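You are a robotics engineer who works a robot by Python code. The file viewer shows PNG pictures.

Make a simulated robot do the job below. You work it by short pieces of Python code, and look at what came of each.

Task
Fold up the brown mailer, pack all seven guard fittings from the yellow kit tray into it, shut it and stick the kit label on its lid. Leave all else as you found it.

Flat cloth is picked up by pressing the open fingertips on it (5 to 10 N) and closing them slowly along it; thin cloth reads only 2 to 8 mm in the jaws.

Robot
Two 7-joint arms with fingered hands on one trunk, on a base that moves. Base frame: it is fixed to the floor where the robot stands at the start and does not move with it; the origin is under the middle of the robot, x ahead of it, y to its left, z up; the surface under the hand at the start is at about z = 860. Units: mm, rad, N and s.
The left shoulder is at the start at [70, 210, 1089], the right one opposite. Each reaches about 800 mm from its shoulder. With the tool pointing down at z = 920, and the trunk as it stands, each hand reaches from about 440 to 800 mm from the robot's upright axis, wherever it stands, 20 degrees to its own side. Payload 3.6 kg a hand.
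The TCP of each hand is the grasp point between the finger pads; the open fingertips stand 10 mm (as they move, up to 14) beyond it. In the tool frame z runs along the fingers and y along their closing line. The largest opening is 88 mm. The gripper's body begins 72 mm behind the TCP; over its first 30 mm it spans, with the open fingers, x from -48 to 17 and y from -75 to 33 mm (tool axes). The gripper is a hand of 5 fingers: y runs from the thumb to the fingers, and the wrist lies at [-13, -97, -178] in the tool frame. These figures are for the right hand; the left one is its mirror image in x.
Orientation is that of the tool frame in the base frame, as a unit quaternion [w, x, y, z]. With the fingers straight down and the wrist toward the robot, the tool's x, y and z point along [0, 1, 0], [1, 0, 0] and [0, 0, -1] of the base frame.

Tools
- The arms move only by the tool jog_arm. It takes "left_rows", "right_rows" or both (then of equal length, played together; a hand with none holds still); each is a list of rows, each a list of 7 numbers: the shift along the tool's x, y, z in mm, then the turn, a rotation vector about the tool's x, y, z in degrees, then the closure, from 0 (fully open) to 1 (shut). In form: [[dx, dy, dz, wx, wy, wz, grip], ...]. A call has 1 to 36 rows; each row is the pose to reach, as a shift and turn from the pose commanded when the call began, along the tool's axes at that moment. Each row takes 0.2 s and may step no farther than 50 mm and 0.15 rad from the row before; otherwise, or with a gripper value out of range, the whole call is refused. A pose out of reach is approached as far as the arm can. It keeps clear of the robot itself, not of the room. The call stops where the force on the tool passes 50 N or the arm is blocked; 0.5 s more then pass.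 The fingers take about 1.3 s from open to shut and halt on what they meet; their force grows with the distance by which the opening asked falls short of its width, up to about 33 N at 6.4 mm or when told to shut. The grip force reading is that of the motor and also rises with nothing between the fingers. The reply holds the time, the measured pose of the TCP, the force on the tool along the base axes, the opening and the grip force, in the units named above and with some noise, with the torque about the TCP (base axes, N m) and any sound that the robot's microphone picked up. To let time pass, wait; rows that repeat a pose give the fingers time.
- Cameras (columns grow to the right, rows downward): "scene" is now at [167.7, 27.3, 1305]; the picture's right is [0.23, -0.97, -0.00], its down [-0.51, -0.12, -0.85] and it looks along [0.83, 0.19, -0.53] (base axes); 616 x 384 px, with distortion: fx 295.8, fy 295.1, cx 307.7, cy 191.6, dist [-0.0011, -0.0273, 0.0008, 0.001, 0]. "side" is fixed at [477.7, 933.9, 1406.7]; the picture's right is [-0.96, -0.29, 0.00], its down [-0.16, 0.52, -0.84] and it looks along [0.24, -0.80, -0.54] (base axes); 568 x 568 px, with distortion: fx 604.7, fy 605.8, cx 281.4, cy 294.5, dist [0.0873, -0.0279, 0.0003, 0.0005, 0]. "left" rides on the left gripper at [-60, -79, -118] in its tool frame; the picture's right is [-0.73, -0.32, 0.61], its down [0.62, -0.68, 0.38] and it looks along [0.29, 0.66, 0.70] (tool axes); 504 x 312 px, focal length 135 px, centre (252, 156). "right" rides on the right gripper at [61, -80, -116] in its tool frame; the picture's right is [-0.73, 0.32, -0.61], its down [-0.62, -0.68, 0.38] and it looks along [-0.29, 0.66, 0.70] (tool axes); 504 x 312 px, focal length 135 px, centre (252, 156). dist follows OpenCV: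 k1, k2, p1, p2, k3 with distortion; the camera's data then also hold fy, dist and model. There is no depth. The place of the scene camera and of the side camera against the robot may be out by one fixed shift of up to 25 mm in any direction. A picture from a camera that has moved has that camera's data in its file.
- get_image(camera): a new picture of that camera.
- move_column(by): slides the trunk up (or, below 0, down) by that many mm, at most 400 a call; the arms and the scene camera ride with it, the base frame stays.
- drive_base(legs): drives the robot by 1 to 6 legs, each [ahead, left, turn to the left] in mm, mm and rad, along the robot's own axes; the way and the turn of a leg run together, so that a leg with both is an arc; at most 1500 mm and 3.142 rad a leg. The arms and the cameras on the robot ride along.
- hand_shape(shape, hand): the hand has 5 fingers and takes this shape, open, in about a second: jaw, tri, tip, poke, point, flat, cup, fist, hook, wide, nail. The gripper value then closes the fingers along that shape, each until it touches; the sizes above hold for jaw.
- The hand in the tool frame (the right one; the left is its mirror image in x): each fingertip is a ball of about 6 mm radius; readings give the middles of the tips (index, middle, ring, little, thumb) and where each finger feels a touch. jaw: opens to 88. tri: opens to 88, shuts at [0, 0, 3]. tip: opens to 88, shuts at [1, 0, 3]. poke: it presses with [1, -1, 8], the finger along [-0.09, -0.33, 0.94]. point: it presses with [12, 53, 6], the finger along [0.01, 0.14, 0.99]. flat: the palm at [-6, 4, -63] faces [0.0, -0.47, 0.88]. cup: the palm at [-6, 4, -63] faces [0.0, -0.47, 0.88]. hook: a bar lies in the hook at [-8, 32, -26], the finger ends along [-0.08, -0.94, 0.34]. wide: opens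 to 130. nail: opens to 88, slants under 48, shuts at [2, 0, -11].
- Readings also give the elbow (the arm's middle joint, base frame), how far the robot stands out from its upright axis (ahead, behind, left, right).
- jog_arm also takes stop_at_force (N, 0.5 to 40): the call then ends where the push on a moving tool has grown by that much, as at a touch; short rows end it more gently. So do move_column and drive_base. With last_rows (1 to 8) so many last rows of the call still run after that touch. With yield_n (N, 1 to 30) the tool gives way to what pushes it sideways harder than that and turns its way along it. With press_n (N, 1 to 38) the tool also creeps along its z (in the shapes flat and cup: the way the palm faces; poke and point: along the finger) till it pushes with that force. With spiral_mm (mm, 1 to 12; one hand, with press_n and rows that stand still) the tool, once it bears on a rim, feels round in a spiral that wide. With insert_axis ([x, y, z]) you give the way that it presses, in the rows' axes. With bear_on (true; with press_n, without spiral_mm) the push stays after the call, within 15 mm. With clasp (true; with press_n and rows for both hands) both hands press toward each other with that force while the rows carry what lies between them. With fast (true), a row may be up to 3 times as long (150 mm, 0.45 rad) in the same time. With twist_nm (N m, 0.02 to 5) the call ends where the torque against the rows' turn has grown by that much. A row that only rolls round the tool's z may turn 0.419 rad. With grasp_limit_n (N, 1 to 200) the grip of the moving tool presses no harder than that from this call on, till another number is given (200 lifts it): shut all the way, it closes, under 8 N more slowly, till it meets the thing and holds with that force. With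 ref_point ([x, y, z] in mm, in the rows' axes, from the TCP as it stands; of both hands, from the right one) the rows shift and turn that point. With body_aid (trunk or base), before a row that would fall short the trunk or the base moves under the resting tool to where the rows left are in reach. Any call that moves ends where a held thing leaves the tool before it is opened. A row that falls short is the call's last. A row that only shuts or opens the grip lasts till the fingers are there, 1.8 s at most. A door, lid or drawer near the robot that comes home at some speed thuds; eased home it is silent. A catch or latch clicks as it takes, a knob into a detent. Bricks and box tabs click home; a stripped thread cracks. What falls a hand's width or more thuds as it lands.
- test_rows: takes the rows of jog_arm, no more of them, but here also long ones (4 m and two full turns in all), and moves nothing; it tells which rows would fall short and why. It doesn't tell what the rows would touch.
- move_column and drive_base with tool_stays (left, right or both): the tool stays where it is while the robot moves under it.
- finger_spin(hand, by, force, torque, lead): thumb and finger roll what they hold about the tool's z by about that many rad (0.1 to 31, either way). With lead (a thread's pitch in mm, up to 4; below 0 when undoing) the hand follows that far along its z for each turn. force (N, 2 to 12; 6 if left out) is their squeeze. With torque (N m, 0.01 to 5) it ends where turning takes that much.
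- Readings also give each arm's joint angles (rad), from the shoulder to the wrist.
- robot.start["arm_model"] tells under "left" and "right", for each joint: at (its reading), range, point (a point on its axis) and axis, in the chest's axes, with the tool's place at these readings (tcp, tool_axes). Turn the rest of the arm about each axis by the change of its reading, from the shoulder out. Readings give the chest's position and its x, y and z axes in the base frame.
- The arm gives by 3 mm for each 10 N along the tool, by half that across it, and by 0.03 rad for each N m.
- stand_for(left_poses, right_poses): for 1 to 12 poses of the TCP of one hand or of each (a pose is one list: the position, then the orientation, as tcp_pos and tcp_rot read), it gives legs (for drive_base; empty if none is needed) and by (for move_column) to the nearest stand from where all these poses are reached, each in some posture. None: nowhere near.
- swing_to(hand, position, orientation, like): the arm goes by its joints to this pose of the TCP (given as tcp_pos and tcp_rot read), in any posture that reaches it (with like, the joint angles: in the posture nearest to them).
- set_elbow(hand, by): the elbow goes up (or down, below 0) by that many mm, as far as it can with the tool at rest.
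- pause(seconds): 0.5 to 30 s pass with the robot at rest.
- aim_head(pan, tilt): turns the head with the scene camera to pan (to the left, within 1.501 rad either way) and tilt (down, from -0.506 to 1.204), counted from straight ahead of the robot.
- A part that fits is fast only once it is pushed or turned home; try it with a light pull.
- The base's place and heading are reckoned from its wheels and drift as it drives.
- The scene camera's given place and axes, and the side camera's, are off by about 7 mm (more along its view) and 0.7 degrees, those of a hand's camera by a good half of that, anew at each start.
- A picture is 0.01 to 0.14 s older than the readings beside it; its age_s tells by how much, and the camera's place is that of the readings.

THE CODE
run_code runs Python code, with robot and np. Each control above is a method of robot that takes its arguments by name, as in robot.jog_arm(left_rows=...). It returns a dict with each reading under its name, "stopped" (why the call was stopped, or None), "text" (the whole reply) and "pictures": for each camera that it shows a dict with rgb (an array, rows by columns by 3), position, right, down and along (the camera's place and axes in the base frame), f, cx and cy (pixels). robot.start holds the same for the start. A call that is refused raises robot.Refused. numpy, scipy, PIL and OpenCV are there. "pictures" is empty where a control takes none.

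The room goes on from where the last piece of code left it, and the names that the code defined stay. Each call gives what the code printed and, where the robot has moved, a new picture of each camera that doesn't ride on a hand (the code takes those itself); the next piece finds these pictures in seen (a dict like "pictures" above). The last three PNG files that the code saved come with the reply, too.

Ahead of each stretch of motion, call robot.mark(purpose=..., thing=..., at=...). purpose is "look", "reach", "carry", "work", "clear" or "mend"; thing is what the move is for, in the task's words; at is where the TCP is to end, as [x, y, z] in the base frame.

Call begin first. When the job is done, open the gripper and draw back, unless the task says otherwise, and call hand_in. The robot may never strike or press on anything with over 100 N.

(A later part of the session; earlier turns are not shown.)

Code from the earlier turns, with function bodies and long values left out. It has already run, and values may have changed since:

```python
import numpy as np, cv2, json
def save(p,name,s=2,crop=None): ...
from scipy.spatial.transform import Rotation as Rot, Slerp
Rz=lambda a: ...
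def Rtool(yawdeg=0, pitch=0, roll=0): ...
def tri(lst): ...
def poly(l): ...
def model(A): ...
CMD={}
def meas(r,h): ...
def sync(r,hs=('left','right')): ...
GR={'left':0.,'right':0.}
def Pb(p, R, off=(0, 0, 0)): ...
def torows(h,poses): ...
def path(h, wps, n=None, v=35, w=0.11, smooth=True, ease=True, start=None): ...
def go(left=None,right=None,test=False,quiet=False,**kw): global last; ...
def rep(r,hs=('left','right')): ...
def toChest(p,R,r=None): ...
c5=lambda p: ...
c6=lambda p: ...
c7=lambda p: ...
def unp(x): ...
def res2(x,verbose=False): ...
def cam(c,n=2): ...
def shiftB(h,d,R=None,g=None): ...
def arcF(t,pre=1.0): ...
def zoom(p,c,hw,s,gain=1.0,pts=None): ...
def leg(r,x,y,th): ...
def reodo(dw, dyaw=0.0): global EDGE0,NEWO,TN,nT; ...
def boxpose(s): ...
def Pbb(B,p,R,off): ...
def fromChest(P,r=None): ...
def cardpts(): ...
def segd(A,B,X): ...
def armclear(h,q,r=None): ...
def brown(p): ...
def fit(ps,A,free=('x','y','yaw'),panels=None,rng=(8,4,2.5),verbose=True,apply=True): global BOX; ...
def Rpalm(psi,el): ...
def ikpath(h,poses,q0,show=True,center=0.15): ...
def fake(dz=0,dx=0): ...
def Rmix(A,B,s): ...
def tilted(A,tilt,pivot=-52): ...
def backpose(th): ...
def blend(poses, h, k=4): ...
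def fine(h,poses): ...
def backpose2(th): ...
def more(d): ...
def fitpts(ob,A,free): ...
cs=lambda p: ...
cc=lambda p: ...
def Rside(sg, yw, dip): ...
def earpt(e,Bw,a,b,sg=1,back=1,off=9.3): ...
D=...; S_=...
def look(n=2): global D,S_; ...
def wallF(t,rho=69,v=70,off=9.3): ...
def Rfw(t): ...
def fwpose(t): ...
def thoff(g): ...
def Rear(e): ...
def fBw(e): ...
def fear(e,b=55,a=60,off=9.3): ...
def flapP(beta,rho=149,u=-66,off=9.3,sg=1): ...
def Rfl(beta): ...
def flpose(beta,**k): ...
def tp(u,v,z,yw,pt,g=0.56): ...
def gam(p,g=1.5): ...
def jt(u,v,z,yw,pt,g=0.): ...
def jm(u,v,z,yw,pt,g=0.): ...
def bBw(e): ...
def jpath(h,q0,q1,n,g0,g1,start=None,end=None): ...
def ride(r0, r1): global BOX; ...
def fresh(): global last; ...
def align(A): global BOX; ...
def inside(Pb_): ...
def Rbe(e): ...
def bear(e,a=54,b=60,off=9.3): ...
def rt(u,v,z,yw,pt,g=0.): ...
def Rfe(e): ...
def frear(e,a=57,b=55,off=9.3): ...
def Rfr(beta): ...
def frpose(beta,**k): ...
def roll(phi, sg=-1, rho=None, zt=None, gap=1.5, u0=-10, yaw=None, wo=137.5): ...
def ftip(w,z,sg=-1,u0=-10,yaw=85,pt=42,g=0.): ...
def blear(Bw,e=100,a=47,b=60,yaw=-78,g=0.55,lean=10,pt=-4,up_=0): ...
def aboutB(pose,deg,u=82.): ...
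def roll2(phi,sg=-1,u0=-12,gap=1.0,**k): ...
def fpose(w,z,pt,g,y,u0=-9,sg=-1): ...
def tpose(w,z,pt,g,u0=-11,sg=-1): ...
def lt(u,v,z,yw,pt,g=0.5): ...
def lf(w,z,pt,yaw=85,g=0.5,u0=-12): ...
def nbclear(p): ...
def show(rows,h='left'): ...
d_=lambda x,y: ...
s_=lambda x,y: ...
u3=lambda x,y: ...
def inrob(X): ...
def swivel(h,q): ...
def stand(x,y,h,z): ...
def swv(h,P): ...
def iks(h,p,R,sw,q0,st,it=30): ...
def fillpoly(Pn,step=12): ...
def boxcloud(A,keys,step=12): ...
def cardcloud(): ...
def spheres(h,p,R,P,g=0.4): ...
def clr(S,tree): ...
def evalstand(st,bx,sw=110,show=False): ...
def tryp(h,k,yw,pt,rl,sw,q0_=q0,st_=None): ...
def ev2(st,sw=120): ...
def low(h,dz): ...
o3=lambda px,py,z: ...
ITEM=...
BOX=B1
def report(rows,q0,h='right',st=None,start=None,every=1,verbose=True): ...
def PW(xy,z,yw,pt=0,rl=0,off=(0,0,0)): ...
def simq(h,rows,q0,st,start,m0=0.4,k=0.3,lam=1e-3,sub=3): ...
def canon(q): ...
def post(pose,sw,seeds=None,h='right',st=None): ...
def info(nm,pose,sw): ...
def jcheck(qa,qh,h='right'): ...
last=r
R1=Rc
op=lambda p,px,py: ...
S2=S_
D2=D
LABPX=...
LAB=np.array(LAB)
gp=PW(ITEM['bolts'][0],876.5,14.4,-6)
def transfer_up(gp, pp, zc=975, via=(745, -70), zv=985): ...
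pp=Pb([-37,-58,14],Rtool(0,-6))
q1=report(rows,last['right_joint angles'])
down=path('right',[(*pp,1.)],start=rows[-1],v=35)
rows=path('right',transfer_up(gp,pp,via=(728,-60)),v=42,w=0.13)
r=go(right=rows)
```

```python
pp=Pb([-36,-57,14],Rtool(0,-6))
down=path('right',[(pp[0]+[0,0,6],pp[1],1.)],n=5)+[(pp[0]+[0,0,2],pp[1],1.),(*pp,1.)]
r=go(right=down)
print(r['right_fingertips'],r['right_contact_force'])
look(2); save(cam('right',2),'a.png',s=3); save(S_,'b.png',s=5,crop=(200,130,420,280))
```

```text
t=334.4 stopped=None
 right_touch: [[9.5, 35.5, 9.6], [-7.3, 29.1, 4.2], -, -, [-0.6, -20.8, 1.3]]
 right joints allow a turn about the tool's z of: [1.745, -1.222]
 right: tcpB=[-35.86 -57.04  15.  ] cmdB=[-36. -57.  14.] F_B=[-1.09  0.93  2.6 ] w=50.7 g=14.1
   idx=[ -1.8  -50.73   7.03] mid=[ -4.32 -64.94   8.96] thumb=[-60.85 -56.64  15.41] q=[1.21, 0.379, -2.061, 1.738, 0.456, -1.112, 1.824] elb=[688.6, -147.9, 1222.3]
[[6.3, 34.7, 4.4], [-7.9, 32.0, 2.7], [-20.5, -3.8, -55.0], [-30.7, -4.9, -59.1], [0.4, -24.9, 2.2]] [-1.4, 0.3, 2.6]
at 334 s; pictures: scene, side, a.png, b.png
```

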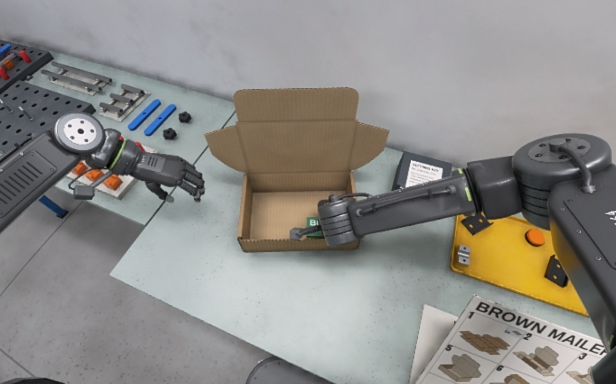

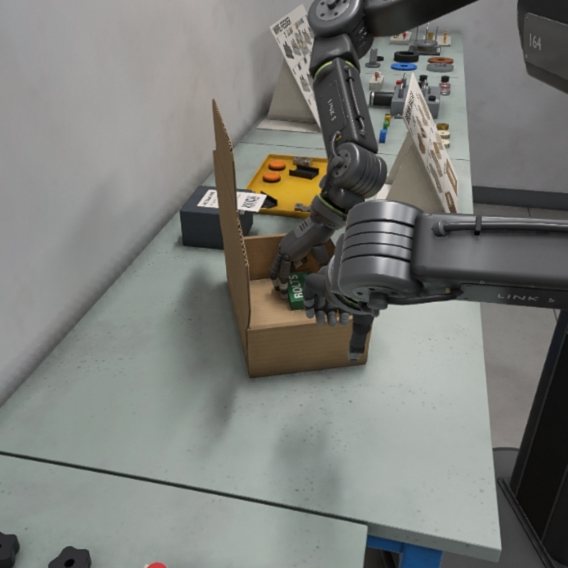

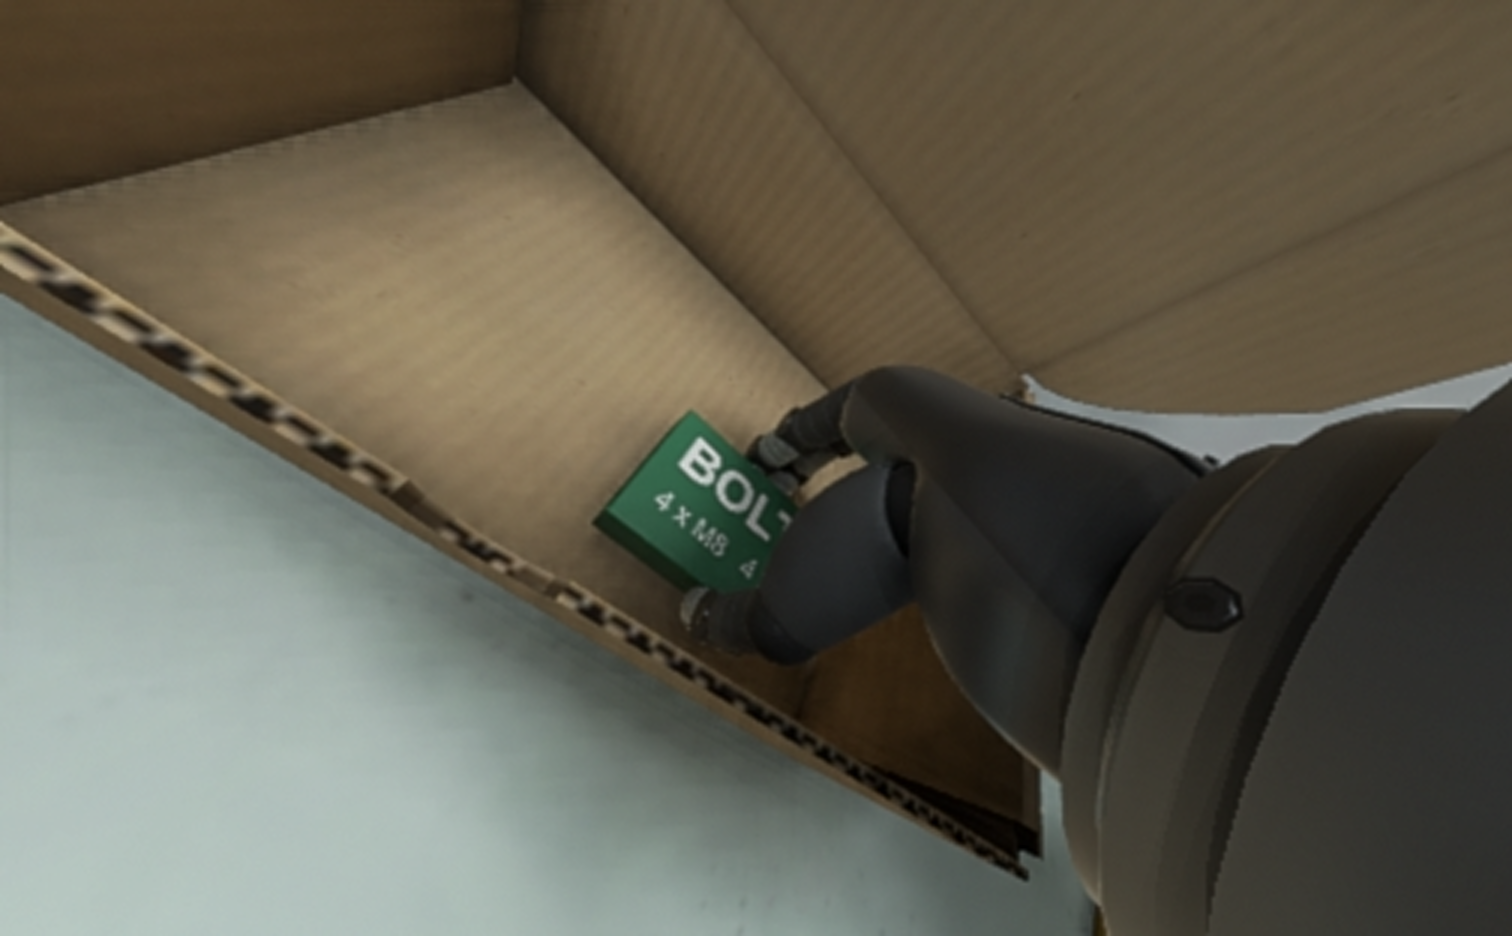

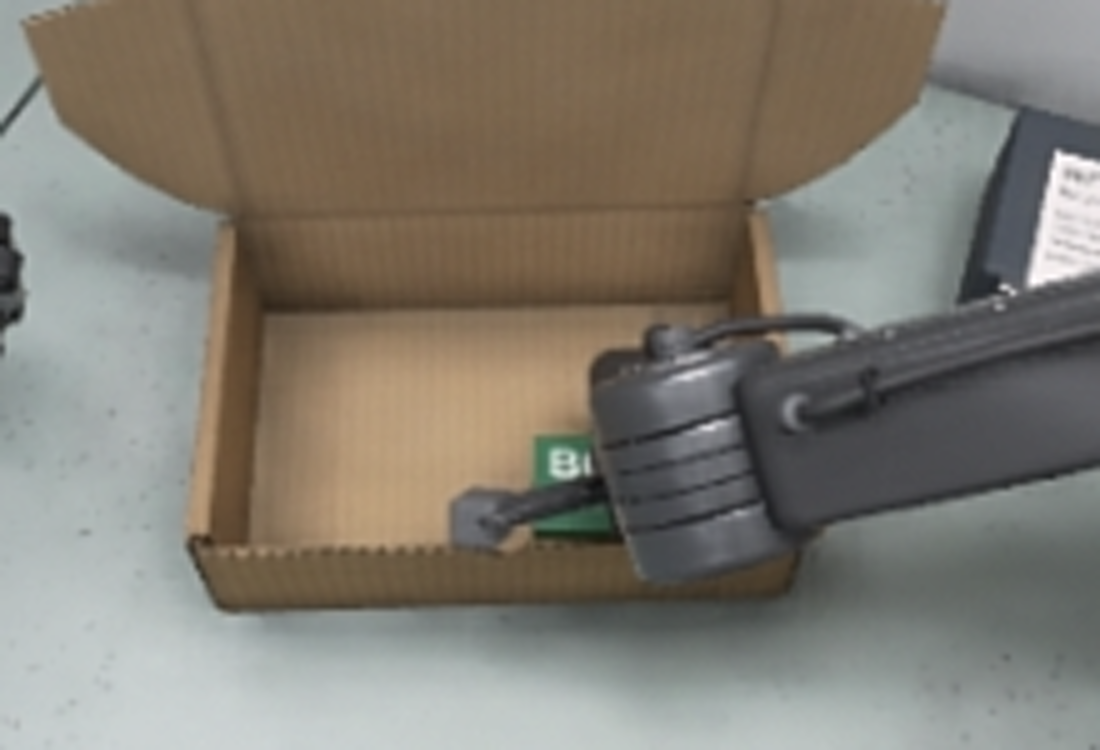

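```python
def release(g):
    p,R=CMD['right']; robot.mark(purpose='clear',thing='guard fitting',at=[float(x) for x in p+[0,0,2]])
    return go(right=[(p+[0,0,0.5],R,g),(p+[0,0,1.5],R,g)],quiet=True)
def reachpath(gp,g,zc=965,via=(728,-60),zv=975,zh=935):
    p0,R0=CMD['right']; g0=GR['right']
    Rm=lambda s:R0@Rot.from_rotvec(Rot.from_matrix(R0.T@gp[1]).as_rotvec()*s).as_matrix()
    a=np.array([*p0[:2],925]); a2=np.array([*p0[:2],zc])+Rz(BOX['yaw'])@[0,-8,0]; b=np.array([*via,zv]); c=np.array([*gp[0][:2],gp[0][2]+30]); m=c+(b-c)*[.2,.2,0]; m[2]=zh
    rows=path('right',[(a,R0,g0),(a2,R0,g0),(b,Rm(0.5),g),(m,Rm(0.92),g),(c,gp[1],g),(gp[0]+[0,0,3],gp[1],g)],v=42,w=0.13)
    return rows+[(*gp,g)]
r=release(0.33); print(r['right_width'],r['right_fingertips'],r['right_touch'])
gp=PW(ITEM['clamp1'][0],874,8,2,0,off=(0,-2.5,0))
rows=reachpath(gp,0.386,via=(722,-50)); q1=report(rows,last['right_joint angles'])
```

```text
Traceback (most recent call last):
  File "code153", line 11, in <module>
    r=release(0.33); print(r['right_width'],r['right_fingertips'],r['right_touch'])
                                                                  ~^^^^^^^^^^^^^^^
KeyError: 'right_touch'
at 336 s; pictures: scene, side
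```

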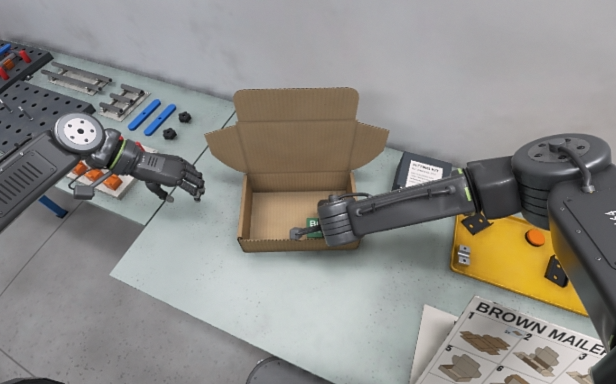

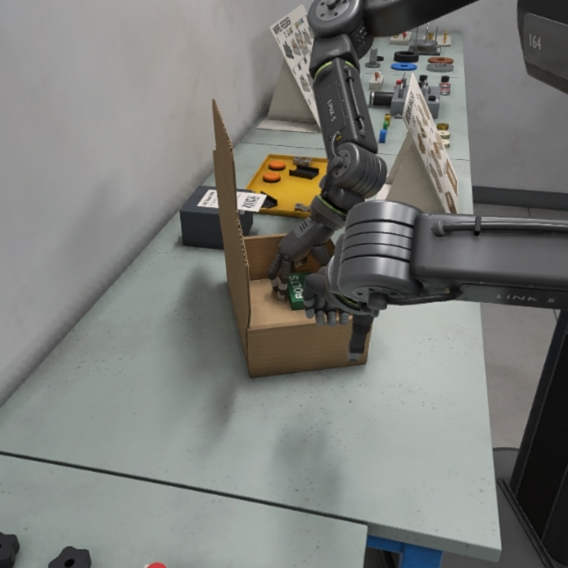

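```python
print(r['right_width'],r['right_fingertips'],r['right_joint angles'])
gp=PW(ITEM['clamp1'][0],874,8,2,0,off=(0,-2.5,0))
rows=reachpath(gp,0.386,via=(722,-50)); q1=report(rows,last['right_joint angles'])
```

```text
59.2 [[6.8, 41.3, 4.4], [-7.6, 36.1, 3.4], [-20.5, -3.8, -55.0], [-30.7, -4.9, -59.1], [-0.7, -29.4, 2.4]] [1.21, 0.377, -2.059, 1.738, 0.459, -1.115, 1.822]
0 [671. 135. 893.] [ 1.25  0.38 -2.06  1.77  0.49 -1.13  1.82] e0 sw100 card89(9) lid60(21) wall5(22) disp110 dq0.04 d423
1 [671. 135. 922.] [ 1.32  0.4  -2.05  1.85  0.55 -1.17  1.82] e0 sw101 card106(9) lid61(21) wall8(24) disp113 dq0.08 d406
2 [674. 129. 964.] [ 1.42  0.45 -2.05  1.96  0.63 -1.21  1.81] e0 sw103 card126(10) lid62(21) wall30(24) disp121 dq0.11 d381
3 [681. 109. 969.] [ 1.46  0.49 -2.08  2.02  0.61 -1.21  1.86] e0 sw105 card123(10) lid66(21) wall33(24) disp108 dq0.05 d368
4 [691.  72. 972.] [ 1.5   0.6  -2.15  2.1   0.56 -1.21  1.9 ] e0 sw107 card107(11) lid76(21) wall24(23) disp86 dq0.10 d348
5 [702.  26. 974.] [ 1.54  0.74 -2.22  2.18  0.49 -1.18  1.92] e0 sw110 card84(12) lid89(21) wall46(24) disp67 dq0.14 d328
6 [714. -21. 975.] [ 1.56  0.9  -2.27  2.24  0.41 -1.15  1.89] e0 sw112 card62(13) lid110(21) wall84(24) disp59 dq0.16 d313
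7 [725. -61. 974.] [ 1.55  1.05 -2.29  2.27  0.34 -1.11  1.85] e0 sw112 card49(13) lid138(21) wall120(24) disp52 dq0.15 d306
8 [736. -99. 963.] [ 1.5   1.18 -2.29  2.25  0.25 -1.07  1.84] e0 sw113 card40(13) lid170(21) wall151(19) disp37 dq0.12 d311
9 [ 745. -134.  944.] [ 1.42  1.26 -2.27  2.2   0.15 -1.01  1.87] e0 sw116 card32(13) lid204(21) wall157(19) disp36 dq0.10 d324
10 [ 754. -165.  919.] [ 1.33  1.29 -2.25  2.11  0.05 -0.93  1.94] e0 sw121 card28(13) lid235(18) wall165(19) disp60 dq0.10 d346
11 [ 756. -171.  892.] [ 1.23  1.25 -2.22  2.02 -0.02 -0.91  2.02] e0 sw124 card24(12) lid240(19) wall158(19) disp66 dq0.10 d367
12 [ 756. -171.  877.] [ 1.18  1.21 -2.2   1.98 -0.05 -0.9   2.06] e0 sw125 card22(12) lid241(19) wall154(19) disp67 dq0.05 d378
13 [ 756. -171.  874.] [ 1.16  1.21 -2.19  1.97 -0.06 -0.9   2.06] e0 sw125 card21(12) lid241(19) wall153(19) disp66 dq0.02 d380
=> emax 0.0 card 21 lid 60 wall 5 disp 36 dqmax 0.16 margin 0.20 d 306-423 sw_end 125 [ 1.16  1.21 -2.19  1.97 -0.06 -0.9   2.06]
at 336 s; pictures: none, as the robot has not moved
```

```python
robot.mark(purpose='reach',thing='guard fitting (steel clamp)',at=[float(x) for x in gp[0]])
r=go(right=rows+[(*gp,0.386)],grasp_limit_n=14)
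print(r['right_tcp_pos'],gp[0],r['right_fingertips'],r['right_contact_force'])
look(2); save(D,'c.png',s=5,crop=(240,60,440,250)); save(cam('right',2),'a.png',s=3); save(S_,'b.png',s=5,crop=(200,130,420,280))
```

```text
t=339.4 stopped=None
 right_touch: [-, -, -, -, [3.0, -38.3, 10.1]]
 right joints allow a turn about the tool's z of: [1.396, -5.76]
 right: tcpB=[-106.05 -366.68   12.2 ] cmdB=[-105.91 -366.45   11.09] F_B=[-0.49 -0.07  1.7 ] w=54.4 g=0.1
   idx=[ -73.66 -371.28   10.96] mid=[ -78.32 -385.97   10.42] thumb=[-138.06 -355.05    7.88] q=[1.117, 1.223, -2.138, 1.97, -0.061, -0.897, 2.047] elb=[628.8, -389.9, 1270.1]
[755.7, -171.2, 875.2] [ 755.71 -170.94  874.09] [[6.9, 31.9, 2.5], [-8.5, 32.6, 3.0], [-20.7, -5.3, -47.5], [-30.8, -6.4, -50.6], [-0.2, -34.2, 3.0]] [-0.4, -0.3, 1.7]
at 339 s; pictures: scene, side, c.png, a.png, b.png
```

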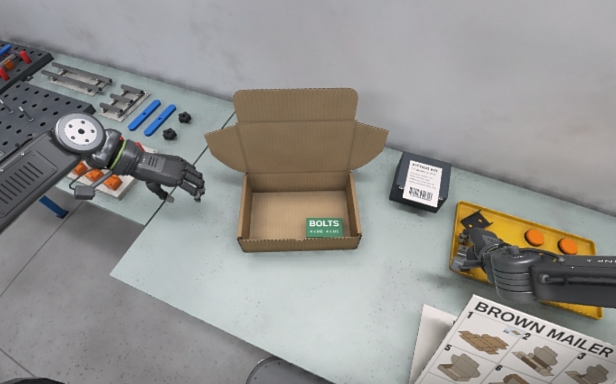

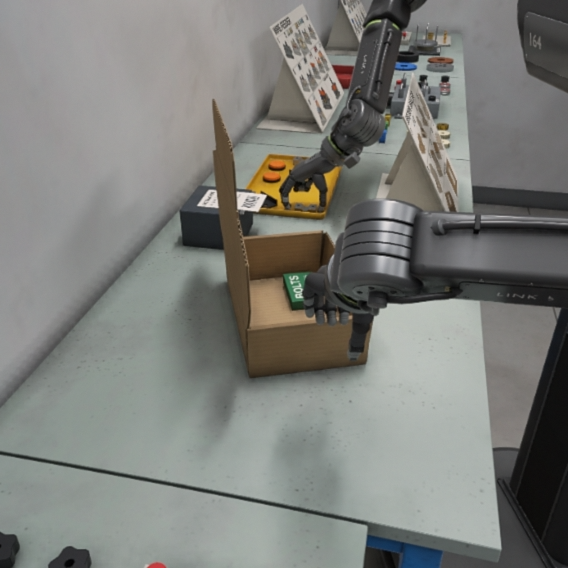

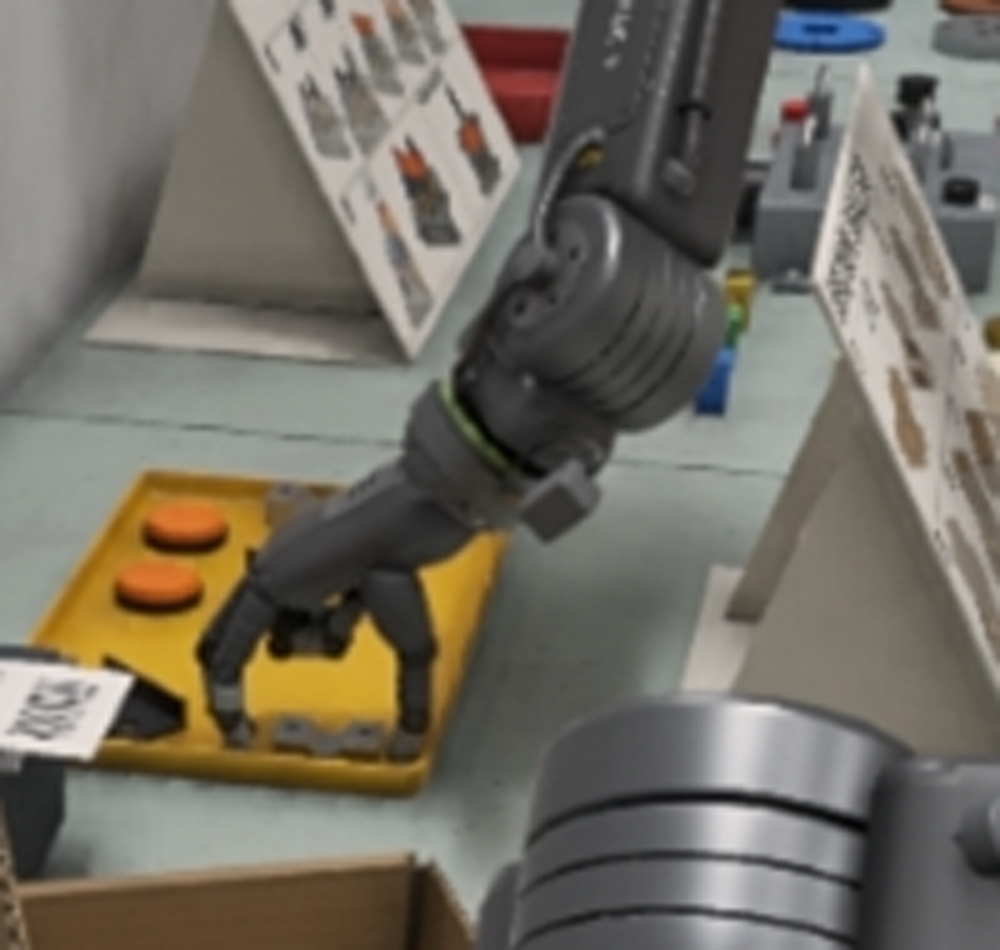

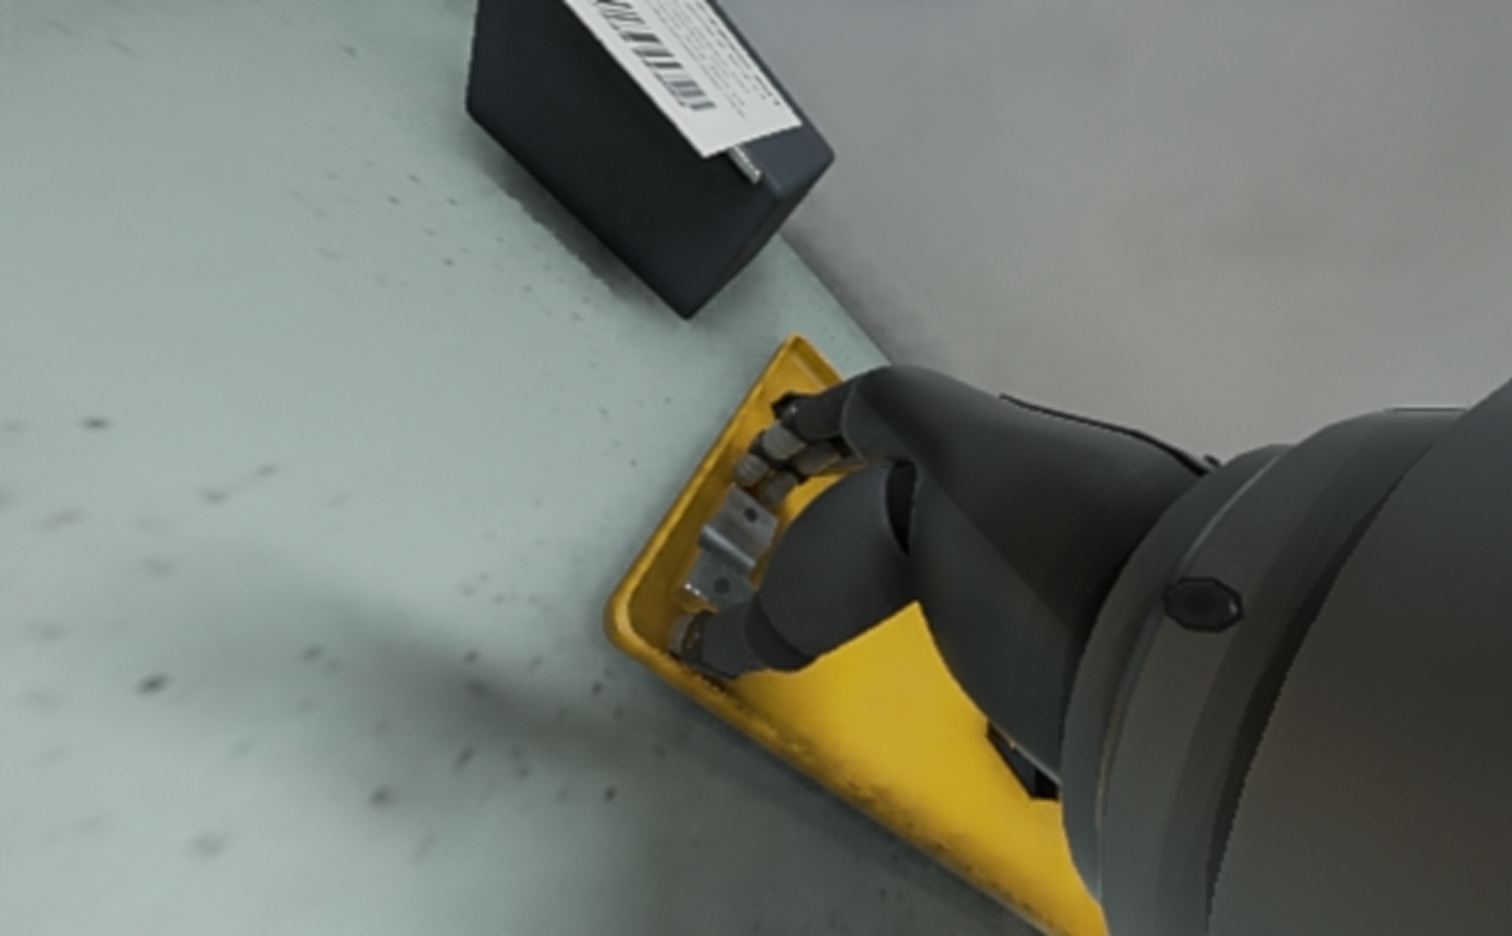

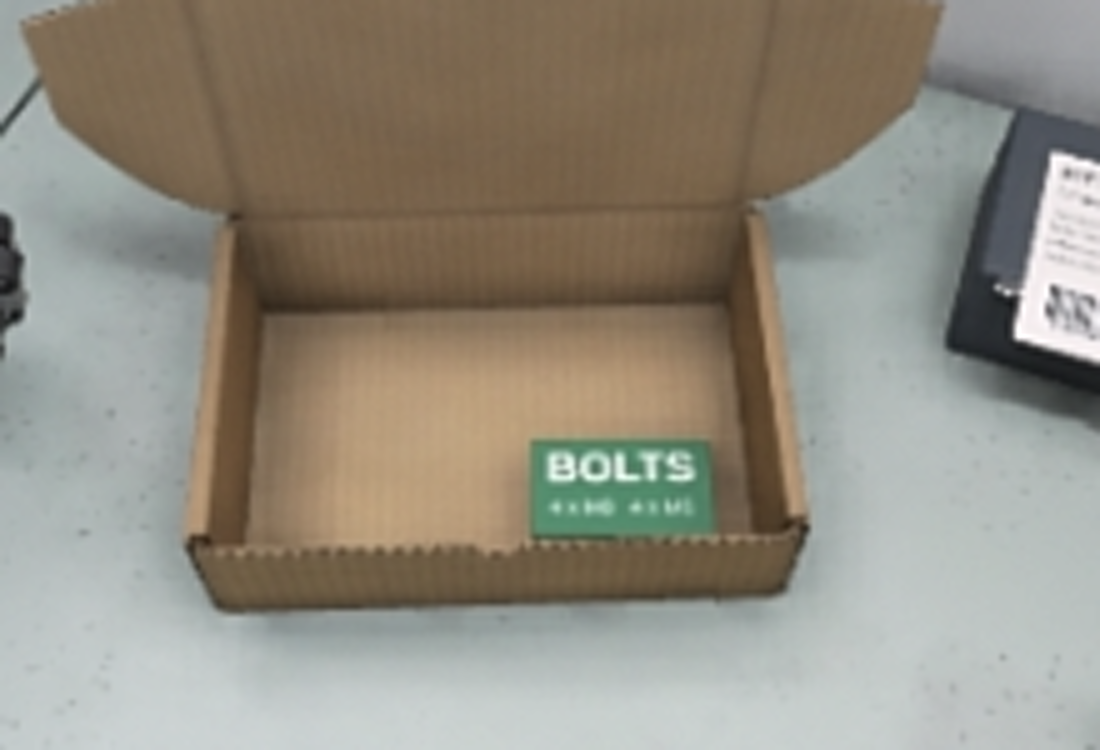

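```python
gp=(gp[0]+[0,0,0.8],gp[1])
r=go(right=[(*gp,1.)],grasp_limit_n=14)
print(r['right_tcp_pos'],r['right_fingertips'],r['right_contact_force'])
save(cam('right',2),'a.png',s=4,crop=(170,90,350,250))
def placepath(gp,pp,via=(728,-60),zc=965,zv=975):
    Rm=lambda s:gp[1]@Rot.from_rotvec(Rot.from_matrix(gp[1].T@pp[1]).as_rotvec()*s).as_matrix()
    a=np.array([*gp[0][:2],gp[0][2]+30]); b=np.array([*via,zv]); c=np.array([*pp[0][:2],925]); c2=np.array([*pp[0][:2],zc])+Rz(BOX['yaw'])@[0,-6,0]; m=a+(b-a)*[.22,.22,0]; m[2]=945
    rows=path('right',[(a,gp[1],1.),(m,Rm(0.15),1.),(b,Rm(0.55),1.),(c2,pp[1],1.),(c,pp[1],1.),(pp[0]+[0,0,4],pp[1],1.)],v=40,w=0.13)
    return rows+[(*pp,1.)]
pp=Pb([-35,40,gp[0][2]-863],Rtool(0,2))
rows=placepath(gp,pp,via=(722,-50)); q1=report(rows,last['right_joint angles'])
```

```text
t=341.1 stopped=None
 right_touch: [[6.6, 19.0, 2.3], [-6.8, 20.4, 3.2], -, -, [-0.5, -23.6, 2.3]]
 right joints allow a turn about the tool's z of: [1.396, -5.76]
 right: tcpB=[-106.01 -366.81   12.2 ] cmdB=[-105.91 -366.45   11.89] F_B=[-0.49 -0.07 -0.3 ] w=37.7 g=13.6
   idx=[ -82.66 -368.82    9.95] mid=[ -86.6  -381.44   10.74] thumb=[-132.06 -357.39    8.97] q=[1.117, 1.223, -2.138, 1.972, -0.061, -0.897, 2.046] elb=[628.8, -389.9, 1270.1]
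[755.8, -171.3, 875.2] [[6.2, 22.5, 3.1], [-7.0, 23.2, 2.3], [-20.5, -6.2, -50.6], [-30.3, -7.0, -55.6], [-0.2, -27.8, 2.2]] [-0.4, -0.3, -0.3]
0 [ 756. -171.  889.] [ 1.15  1.25 -2.14  2.02 -0.02 -0.91  2.  ] e0 sw122 card22(12) lid240(19) wall157(19) disp67 dq0.05 d369
1 [ 755. -168.  917.] [ 1.22  1.32 -2.13  2.1   0.04 -0.93  1.9 ] e0 sw119 card27(12) lid238(18) wall167(19) disp68 dq0.09 d348
2 [ 748. -143.  946.] [ 1.28  1.32 -2.12  2.2   0.12 -0.99  1.81] e0 sw114 card30(13) lid212(21) wall165(19) disp61 dq0.10 d324
3 [ 739. -110.  962.] [ 1.31  1.26 -2.1   2.25  0.17 -1.06  1.77] e0 sw110 card34(13) lid181(21) wall157(19) disp57 dq0.07 d310
4 [728. -72. 973.] [ 1.33  1.16 -2.08  2.28  0.22 -1.14  1.77] e0 sw106 card36(13) lid149(21) wall132(24) disp68 dq0.10 d302
5 [717. -34. 975.] [ 1.33  1.03 -2.06  2.28  0.24 -1.21  1.79] e0 sw104 card41(13) lid122(21) wall97(24) disp75 dq0.13 d304
6 [703.   8. 975.] [ 1.32  0.88 -2.04  2.25  0.28 -1.29  1.84] e0 sw101 card54(12) lid103(21) wall59(24) disp83 dq0.15 d311
7 [688.  53. 974.] [ 1.42  0.67 -2.14  2.19  0.36 -1.33  1.98] e0 sw104 card79(12) lid93(21) wall31(24) disp93 dq0.21 d326
8 [672.  99. 973.] [ 1.49  0.46 -2.19  2.11  0.45 -1.33  2.08] e0 sw108 card108(11) lid85(21) wall37(23) disp115 dq0.21 d345
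9 [657. 141. 972.] [ 1.5   0.3  -2.18  2.02  0.53 -1.33  2.11] e0 sw109 card133(10) lid78(21) wall45(24) disp146 dq0.15 d368
10 [644. 177. 970.] [ 1.51  0.18 -2.17  1.92  0.59 -1.31  2.12] e0 sw110 card156(10) lid72(21) wall47(24) disp177 dq0.13 d390
11 [634. 203. 968.] [ 1.52  0.08 -2.18  1.85  0.63 -1.28  2.13] e0 sw112 card171(9) lid69(21) wall48(24) disp201 dq0.10 d407
12 [628. 216. 963.] [ 1.53  0.02 -2.21  1.8   0.65 -1.25  2.14] e0 sw114 card176(3) lid67(21) wall47(24) disp213 dq0.06 d417
13 [625. 221. 921.] [ 1.44 -0.03 -2.27  1.69  0.6  -1.2   2.17] e0 sw114 card160(3) lid66(21) wall15(22) disp208 dq0.12 d441
14 [625. 221. 892.] [ 1.37 -0.05 -2.3   1.6   0.55 -1.17  2.18] e0 sw113 card144(4) lid66(21) wall-1(22) disp205 dq0.08 d458
15 [625. 221. 879.] [ 1.32 -0.05 -2.3   1.56  0.52 -1.16  2.17] e0 sw112 card133(4) lid65(21) wall-3(22) disp203 dq0.05 d466
16 [625. 221. 875.] [ 1.3  -0.04 -2.28  1.55  0.5  -1.16  2.15] e0 sw110 card128(4) lid65(21) wall-3(22) disp203 dq0.02 d469
=> emax 0.0 card 22 lid 65 wall -3 disp 57 dqmax 0.21 margin 0.08 d 302-469 sw_end 110 [ 1.3  -0.04 -2.28  1.55  0.5  -1.16  2.15]
at 341 s; pictures: scene, side, a.png
```

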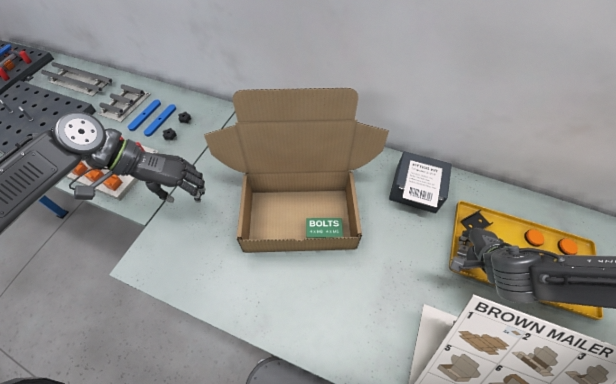

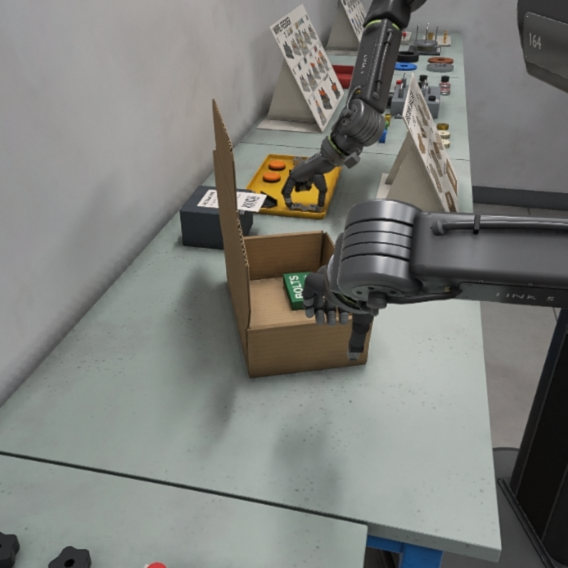

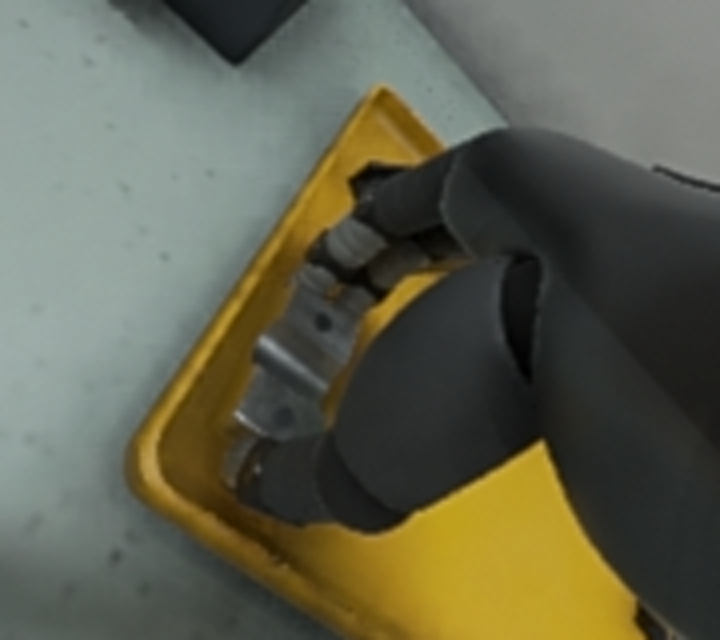

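```python
pp=Pb([-32,40,gp[0][2]-863],Rtool(0,2))
rows=placepath(gp,pp,via=(728,-50))
robot.mark(purpose='carry',thing='guard fitting (steel clamp)',at=[float(x) for x in pp[0]])
r=go(right=rows); print(r['right_fingertips'],r['right_contact_force'])
save(cam('right',2),'a.png',s=3)
```

```text
t=345.0 stopped=None
 right_touch: [[7.5, 20.2, 2.6], [-7.1, 19.9, 2.6], -, -, [0.2, -23.7, 2.4]]
 right joints allow a turn about the tool's z of: [1.047, -2.793]
 right: tcpB=[-30.27  40.23  11.  ] cmdB=[-32.    40.    11.89] F_B=[ 0.58 -0.2   0.7 ] w=36.2 g=13.7
   idx=[-7.67 46.42  8.73] mid=[-7.01 33.22  9.55] thumb=[-57.97  40.06   7.78] q=[1.141, 0.08, -2.063, 1.55, 0.368, -1.243, 1.95] elb=[656.7, -65.4, 1197.1]
[[6.2, 22.5, 3.1], [-7.0, 23.2, 2.3], [-20.9, -3.6, -54.2], [-30.7, -4.5, -58.8], [-0.2, -27.8, 2.2]] [0.6, 0.1, 0.7]
at 345 s; pictures: scene, side, a.png
```

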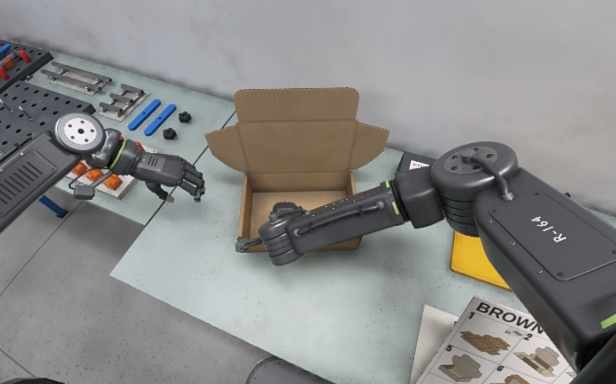

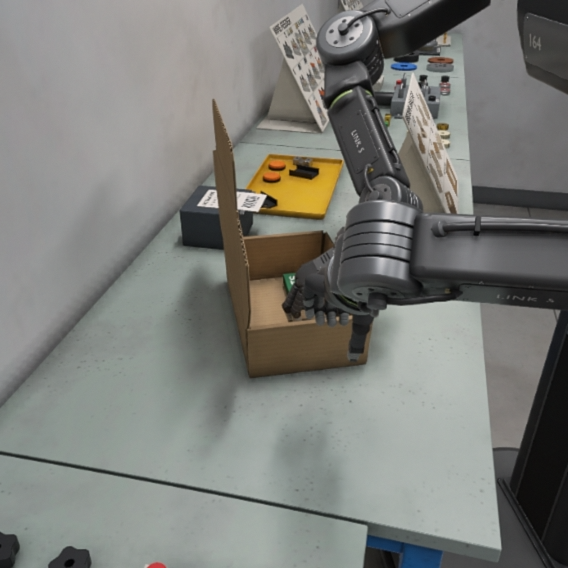

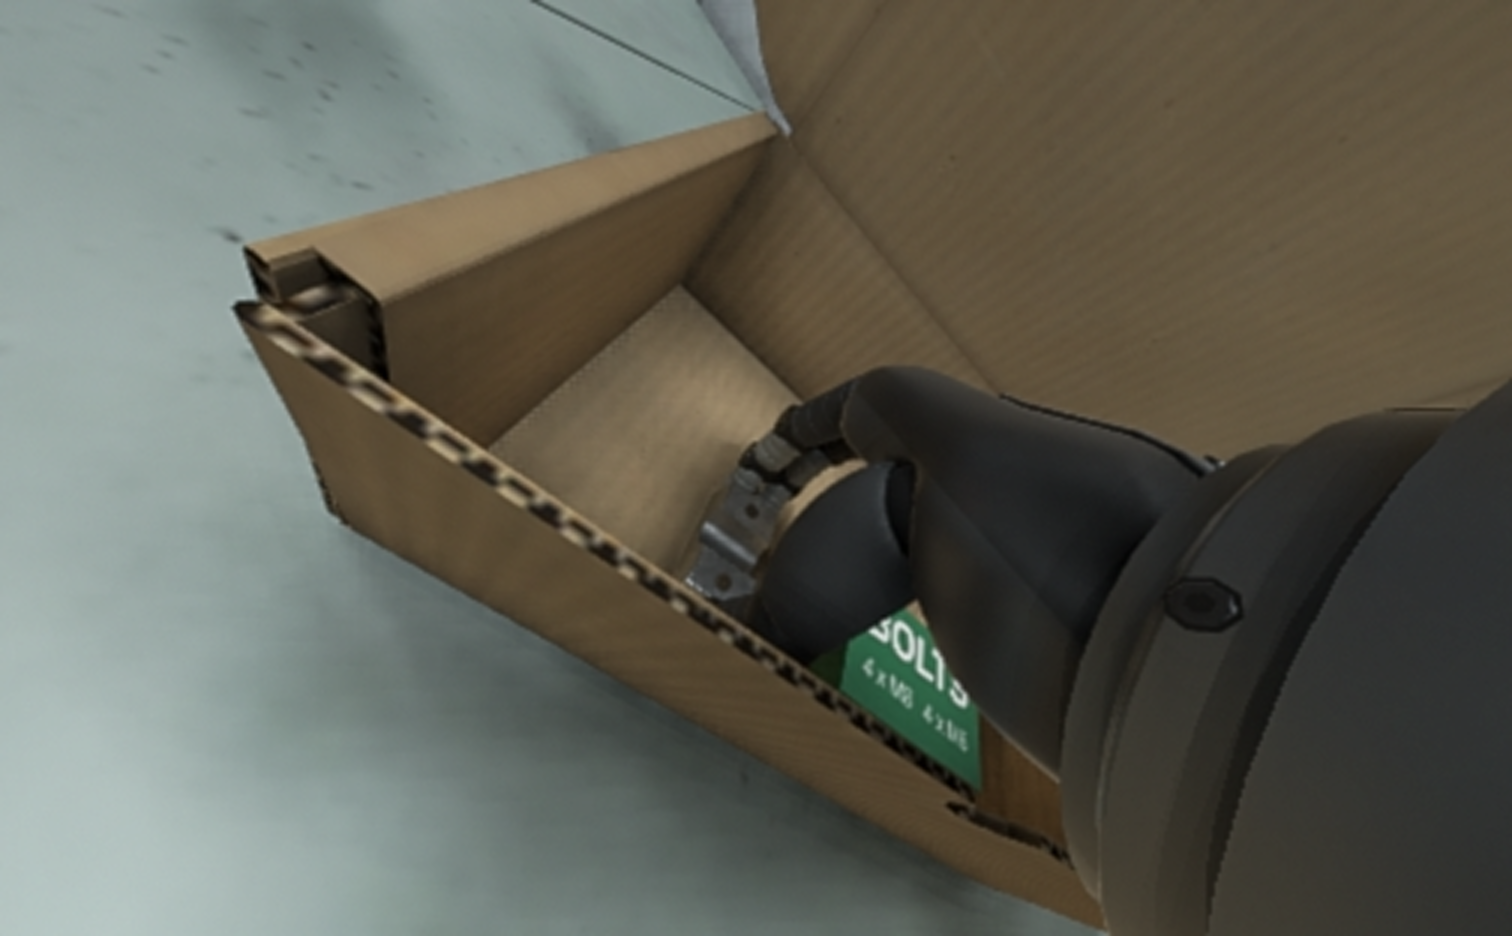

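```python
r=release(0.40); print(r['right_width'],r['right_fingertips'],r.get('right_touch'),swivel('right',r['right_joint angles']))
gp=PW(ITEM['clamp2'][0],875,-7.8,1,-10)
rows=reachpath(gp,0.34,via=(735,-70),zh=945); q1=report(rows,last['right_joint angles'])
```

```text
53.0 [[7.2, 31.4, 3.0], [-6.5, 32.1, 2.8], [-21.7, -6.1, -47.1], [-31.1, -6.6, -52.7], [0.4, -34.3, 3.4]] None (np.float64(93.7760016246559), np.float64(466.8411900753084))
0 [628. 222. 890.] [ 1.19  0.09 -2.07  1.6   0.41 -1.26  1.95] e0 sw95 card99(4) lid62(21) wall2(22) disp203 dq0.04 d460
1 [628. 222. 920.] [ 1.27  0.1  -2.06  1.68  0.47 -1.3   1.96] e0 sw97 card118(4) lid63(21) wall12(24) disp207 dq0.09 d442
2 [631. 216. 963.] [ 1.4   0.12 -2.06  1.8   0.57 -1.33  1.99] e0 sw102 card150(4) lid64(21) wall29(24) disp211 dq0.13 d417
3 [638. 201. 968.] [ 1.45  0.14 -2.11  1.85  0.6  -1.33  2.05] e0 sw106 card160(9) lid66(21) wall32(24) disp196 dq0.06 d408
4 [649. 174. 970.] [ 1.51  0.18 -2.16  1.91  0.62 -1.33  2.11] e0 sw110 card158(9) lid69(21) wall32(24) disp172 dq0.07 d393
5 [663. 138. 972.] [ 1.57  0.25 -2.23  2.    0.61 -1.32  2.17] e0 sw114 card147(10) lid75(21) wall31(24) disp141 dq0.08 d373
6 [678.  96. 973.] [ 1.61  0.35 -2.31  2.08  0.58 -1.31  2.21] e0 sw117 card127(11) lid82(21) wall31(24) disp108 dq0.10 d353
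7 [695.  50. 974.] [ 1.65  0.48 -2.38  2.16  0.53 -1.29  2.22] e0 sw120 card102(12) lid89(21) wall31(24) disp77 dq0.13 d334
8 [711.   3. 975.] [ 1.68  0.63 -2.43  2.21  0.47 -1.27  2.19] e0 sw121 card77(13) lid100(21) wall59(24) disp62 dq0.15 d321
9 [726. -41. 975.] [ 1.69  0.79 -2.47  2.24  0.41 -1.25  2.13] e0 sw121 card56(13) lid123(21) wall99(24) disp52 dq0.16 d313
10 [738. -81. 975.] [ 1.69  0.95 -2.47  2.25  0.36 -1.22  2.03] e0 sw120 card48(13) lid152(21) wall137(19) disp44 dq0.16 d310
11 [ 750. -119.  974.] [ 1.67  1.12 -2.45  2.25  0.33 -1.18  1.92] e0 sw118 card51(13) lid185(21) wall153(19) disp45 dq0.16 d311
12 [ 761. -159.  972.] [ 1.64  1.27 -2.4   2.23  0.31 -1.12  1.8 ] e0 sw116 card56(13) lid215(19) wall175(19) disp68 dq0.16 d316
13 [ 771. -198.  969.] [ 1.59  1.4  -2.34  2.19  0.3  -1.06  1.7 ] e0 sw115 card61(13) lid233(19) wall201(19) disp102 dq0.13 d326
14 [ 781. -237.  965.] [ 1.55  1.5  -2.29  2.13  0.3  -0.98  1.62] e0 sw115 card66(13) lid256(19) wall228(19) disp139 dq0.10 d340
15 [ 791. -276.  960.] [ 1.51  1.57 -2.25  2.06  0.31 -0.9   1.57] e0 sw116 card67(12) lid281(19) wall258(19) disp167 dq0.08 d357
16 [ 801. -314.  954.] [ 1.48  1.62 -2.22  1.98  0.33 -0.82  1.53] e0 sw118 card68(12) lid307(19) wall288(19) disp179 dq0.08 d377
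17 [ 811. -351.  947.] [ 1.45  1.64 -2.21  1.88  0.35 -0.73  1.5 ] e0 sw121 card68(11) lid334(19) wall318(19) disp196 dq0.10 d400
18 [ 822. -391.  937.] [ 1.42  1.63 -2.21  1.75  0.36 -0.62  1.5 ] e0 sw124 card67(11) lid367(19) wall353(19) disp219 dq0.13 d429
19 [ 832. -429.  916.] [ 1.36  1.58 -2.24  1.58  0.32 -0.49  1.59] e0 sw131 card64(11) lid399(19) wall385(19) disp241 dq0.17 d463
20 [ 833. -434.  894.] [ 1.28  1.5  -2.25  1.5   0.22 -0.46  1.77] e0 sw137 card60(11) lid403(19) wall385(19) disp238 dq0.18 d478
21 [ 833. -434.  878.] [ 1.2   1.45 -2.23  1.45  0.14 -0.44  1.89] e0 sw140 card56(10) lid404(19) wall384(19) disp235 dq0.12 d487
22 [ 833. -434.  875.] [ 1.17  1.44 -2.2   1.44  0.13 -0.44  1.9 ] e0 sw141 card55(10) lid404(19) wall383(19) disp235 dq0.03 d489
=> emax 0.0 card 48 lid 62 wall 2 disp 44 dqmax 0.18 margin 0.08 d 310-489 sw_end 141 [ 1.17  1.44 -2.2   1.44  0.13 -0.44  1.9 ]
at 347 s; pictures: scene, side
```

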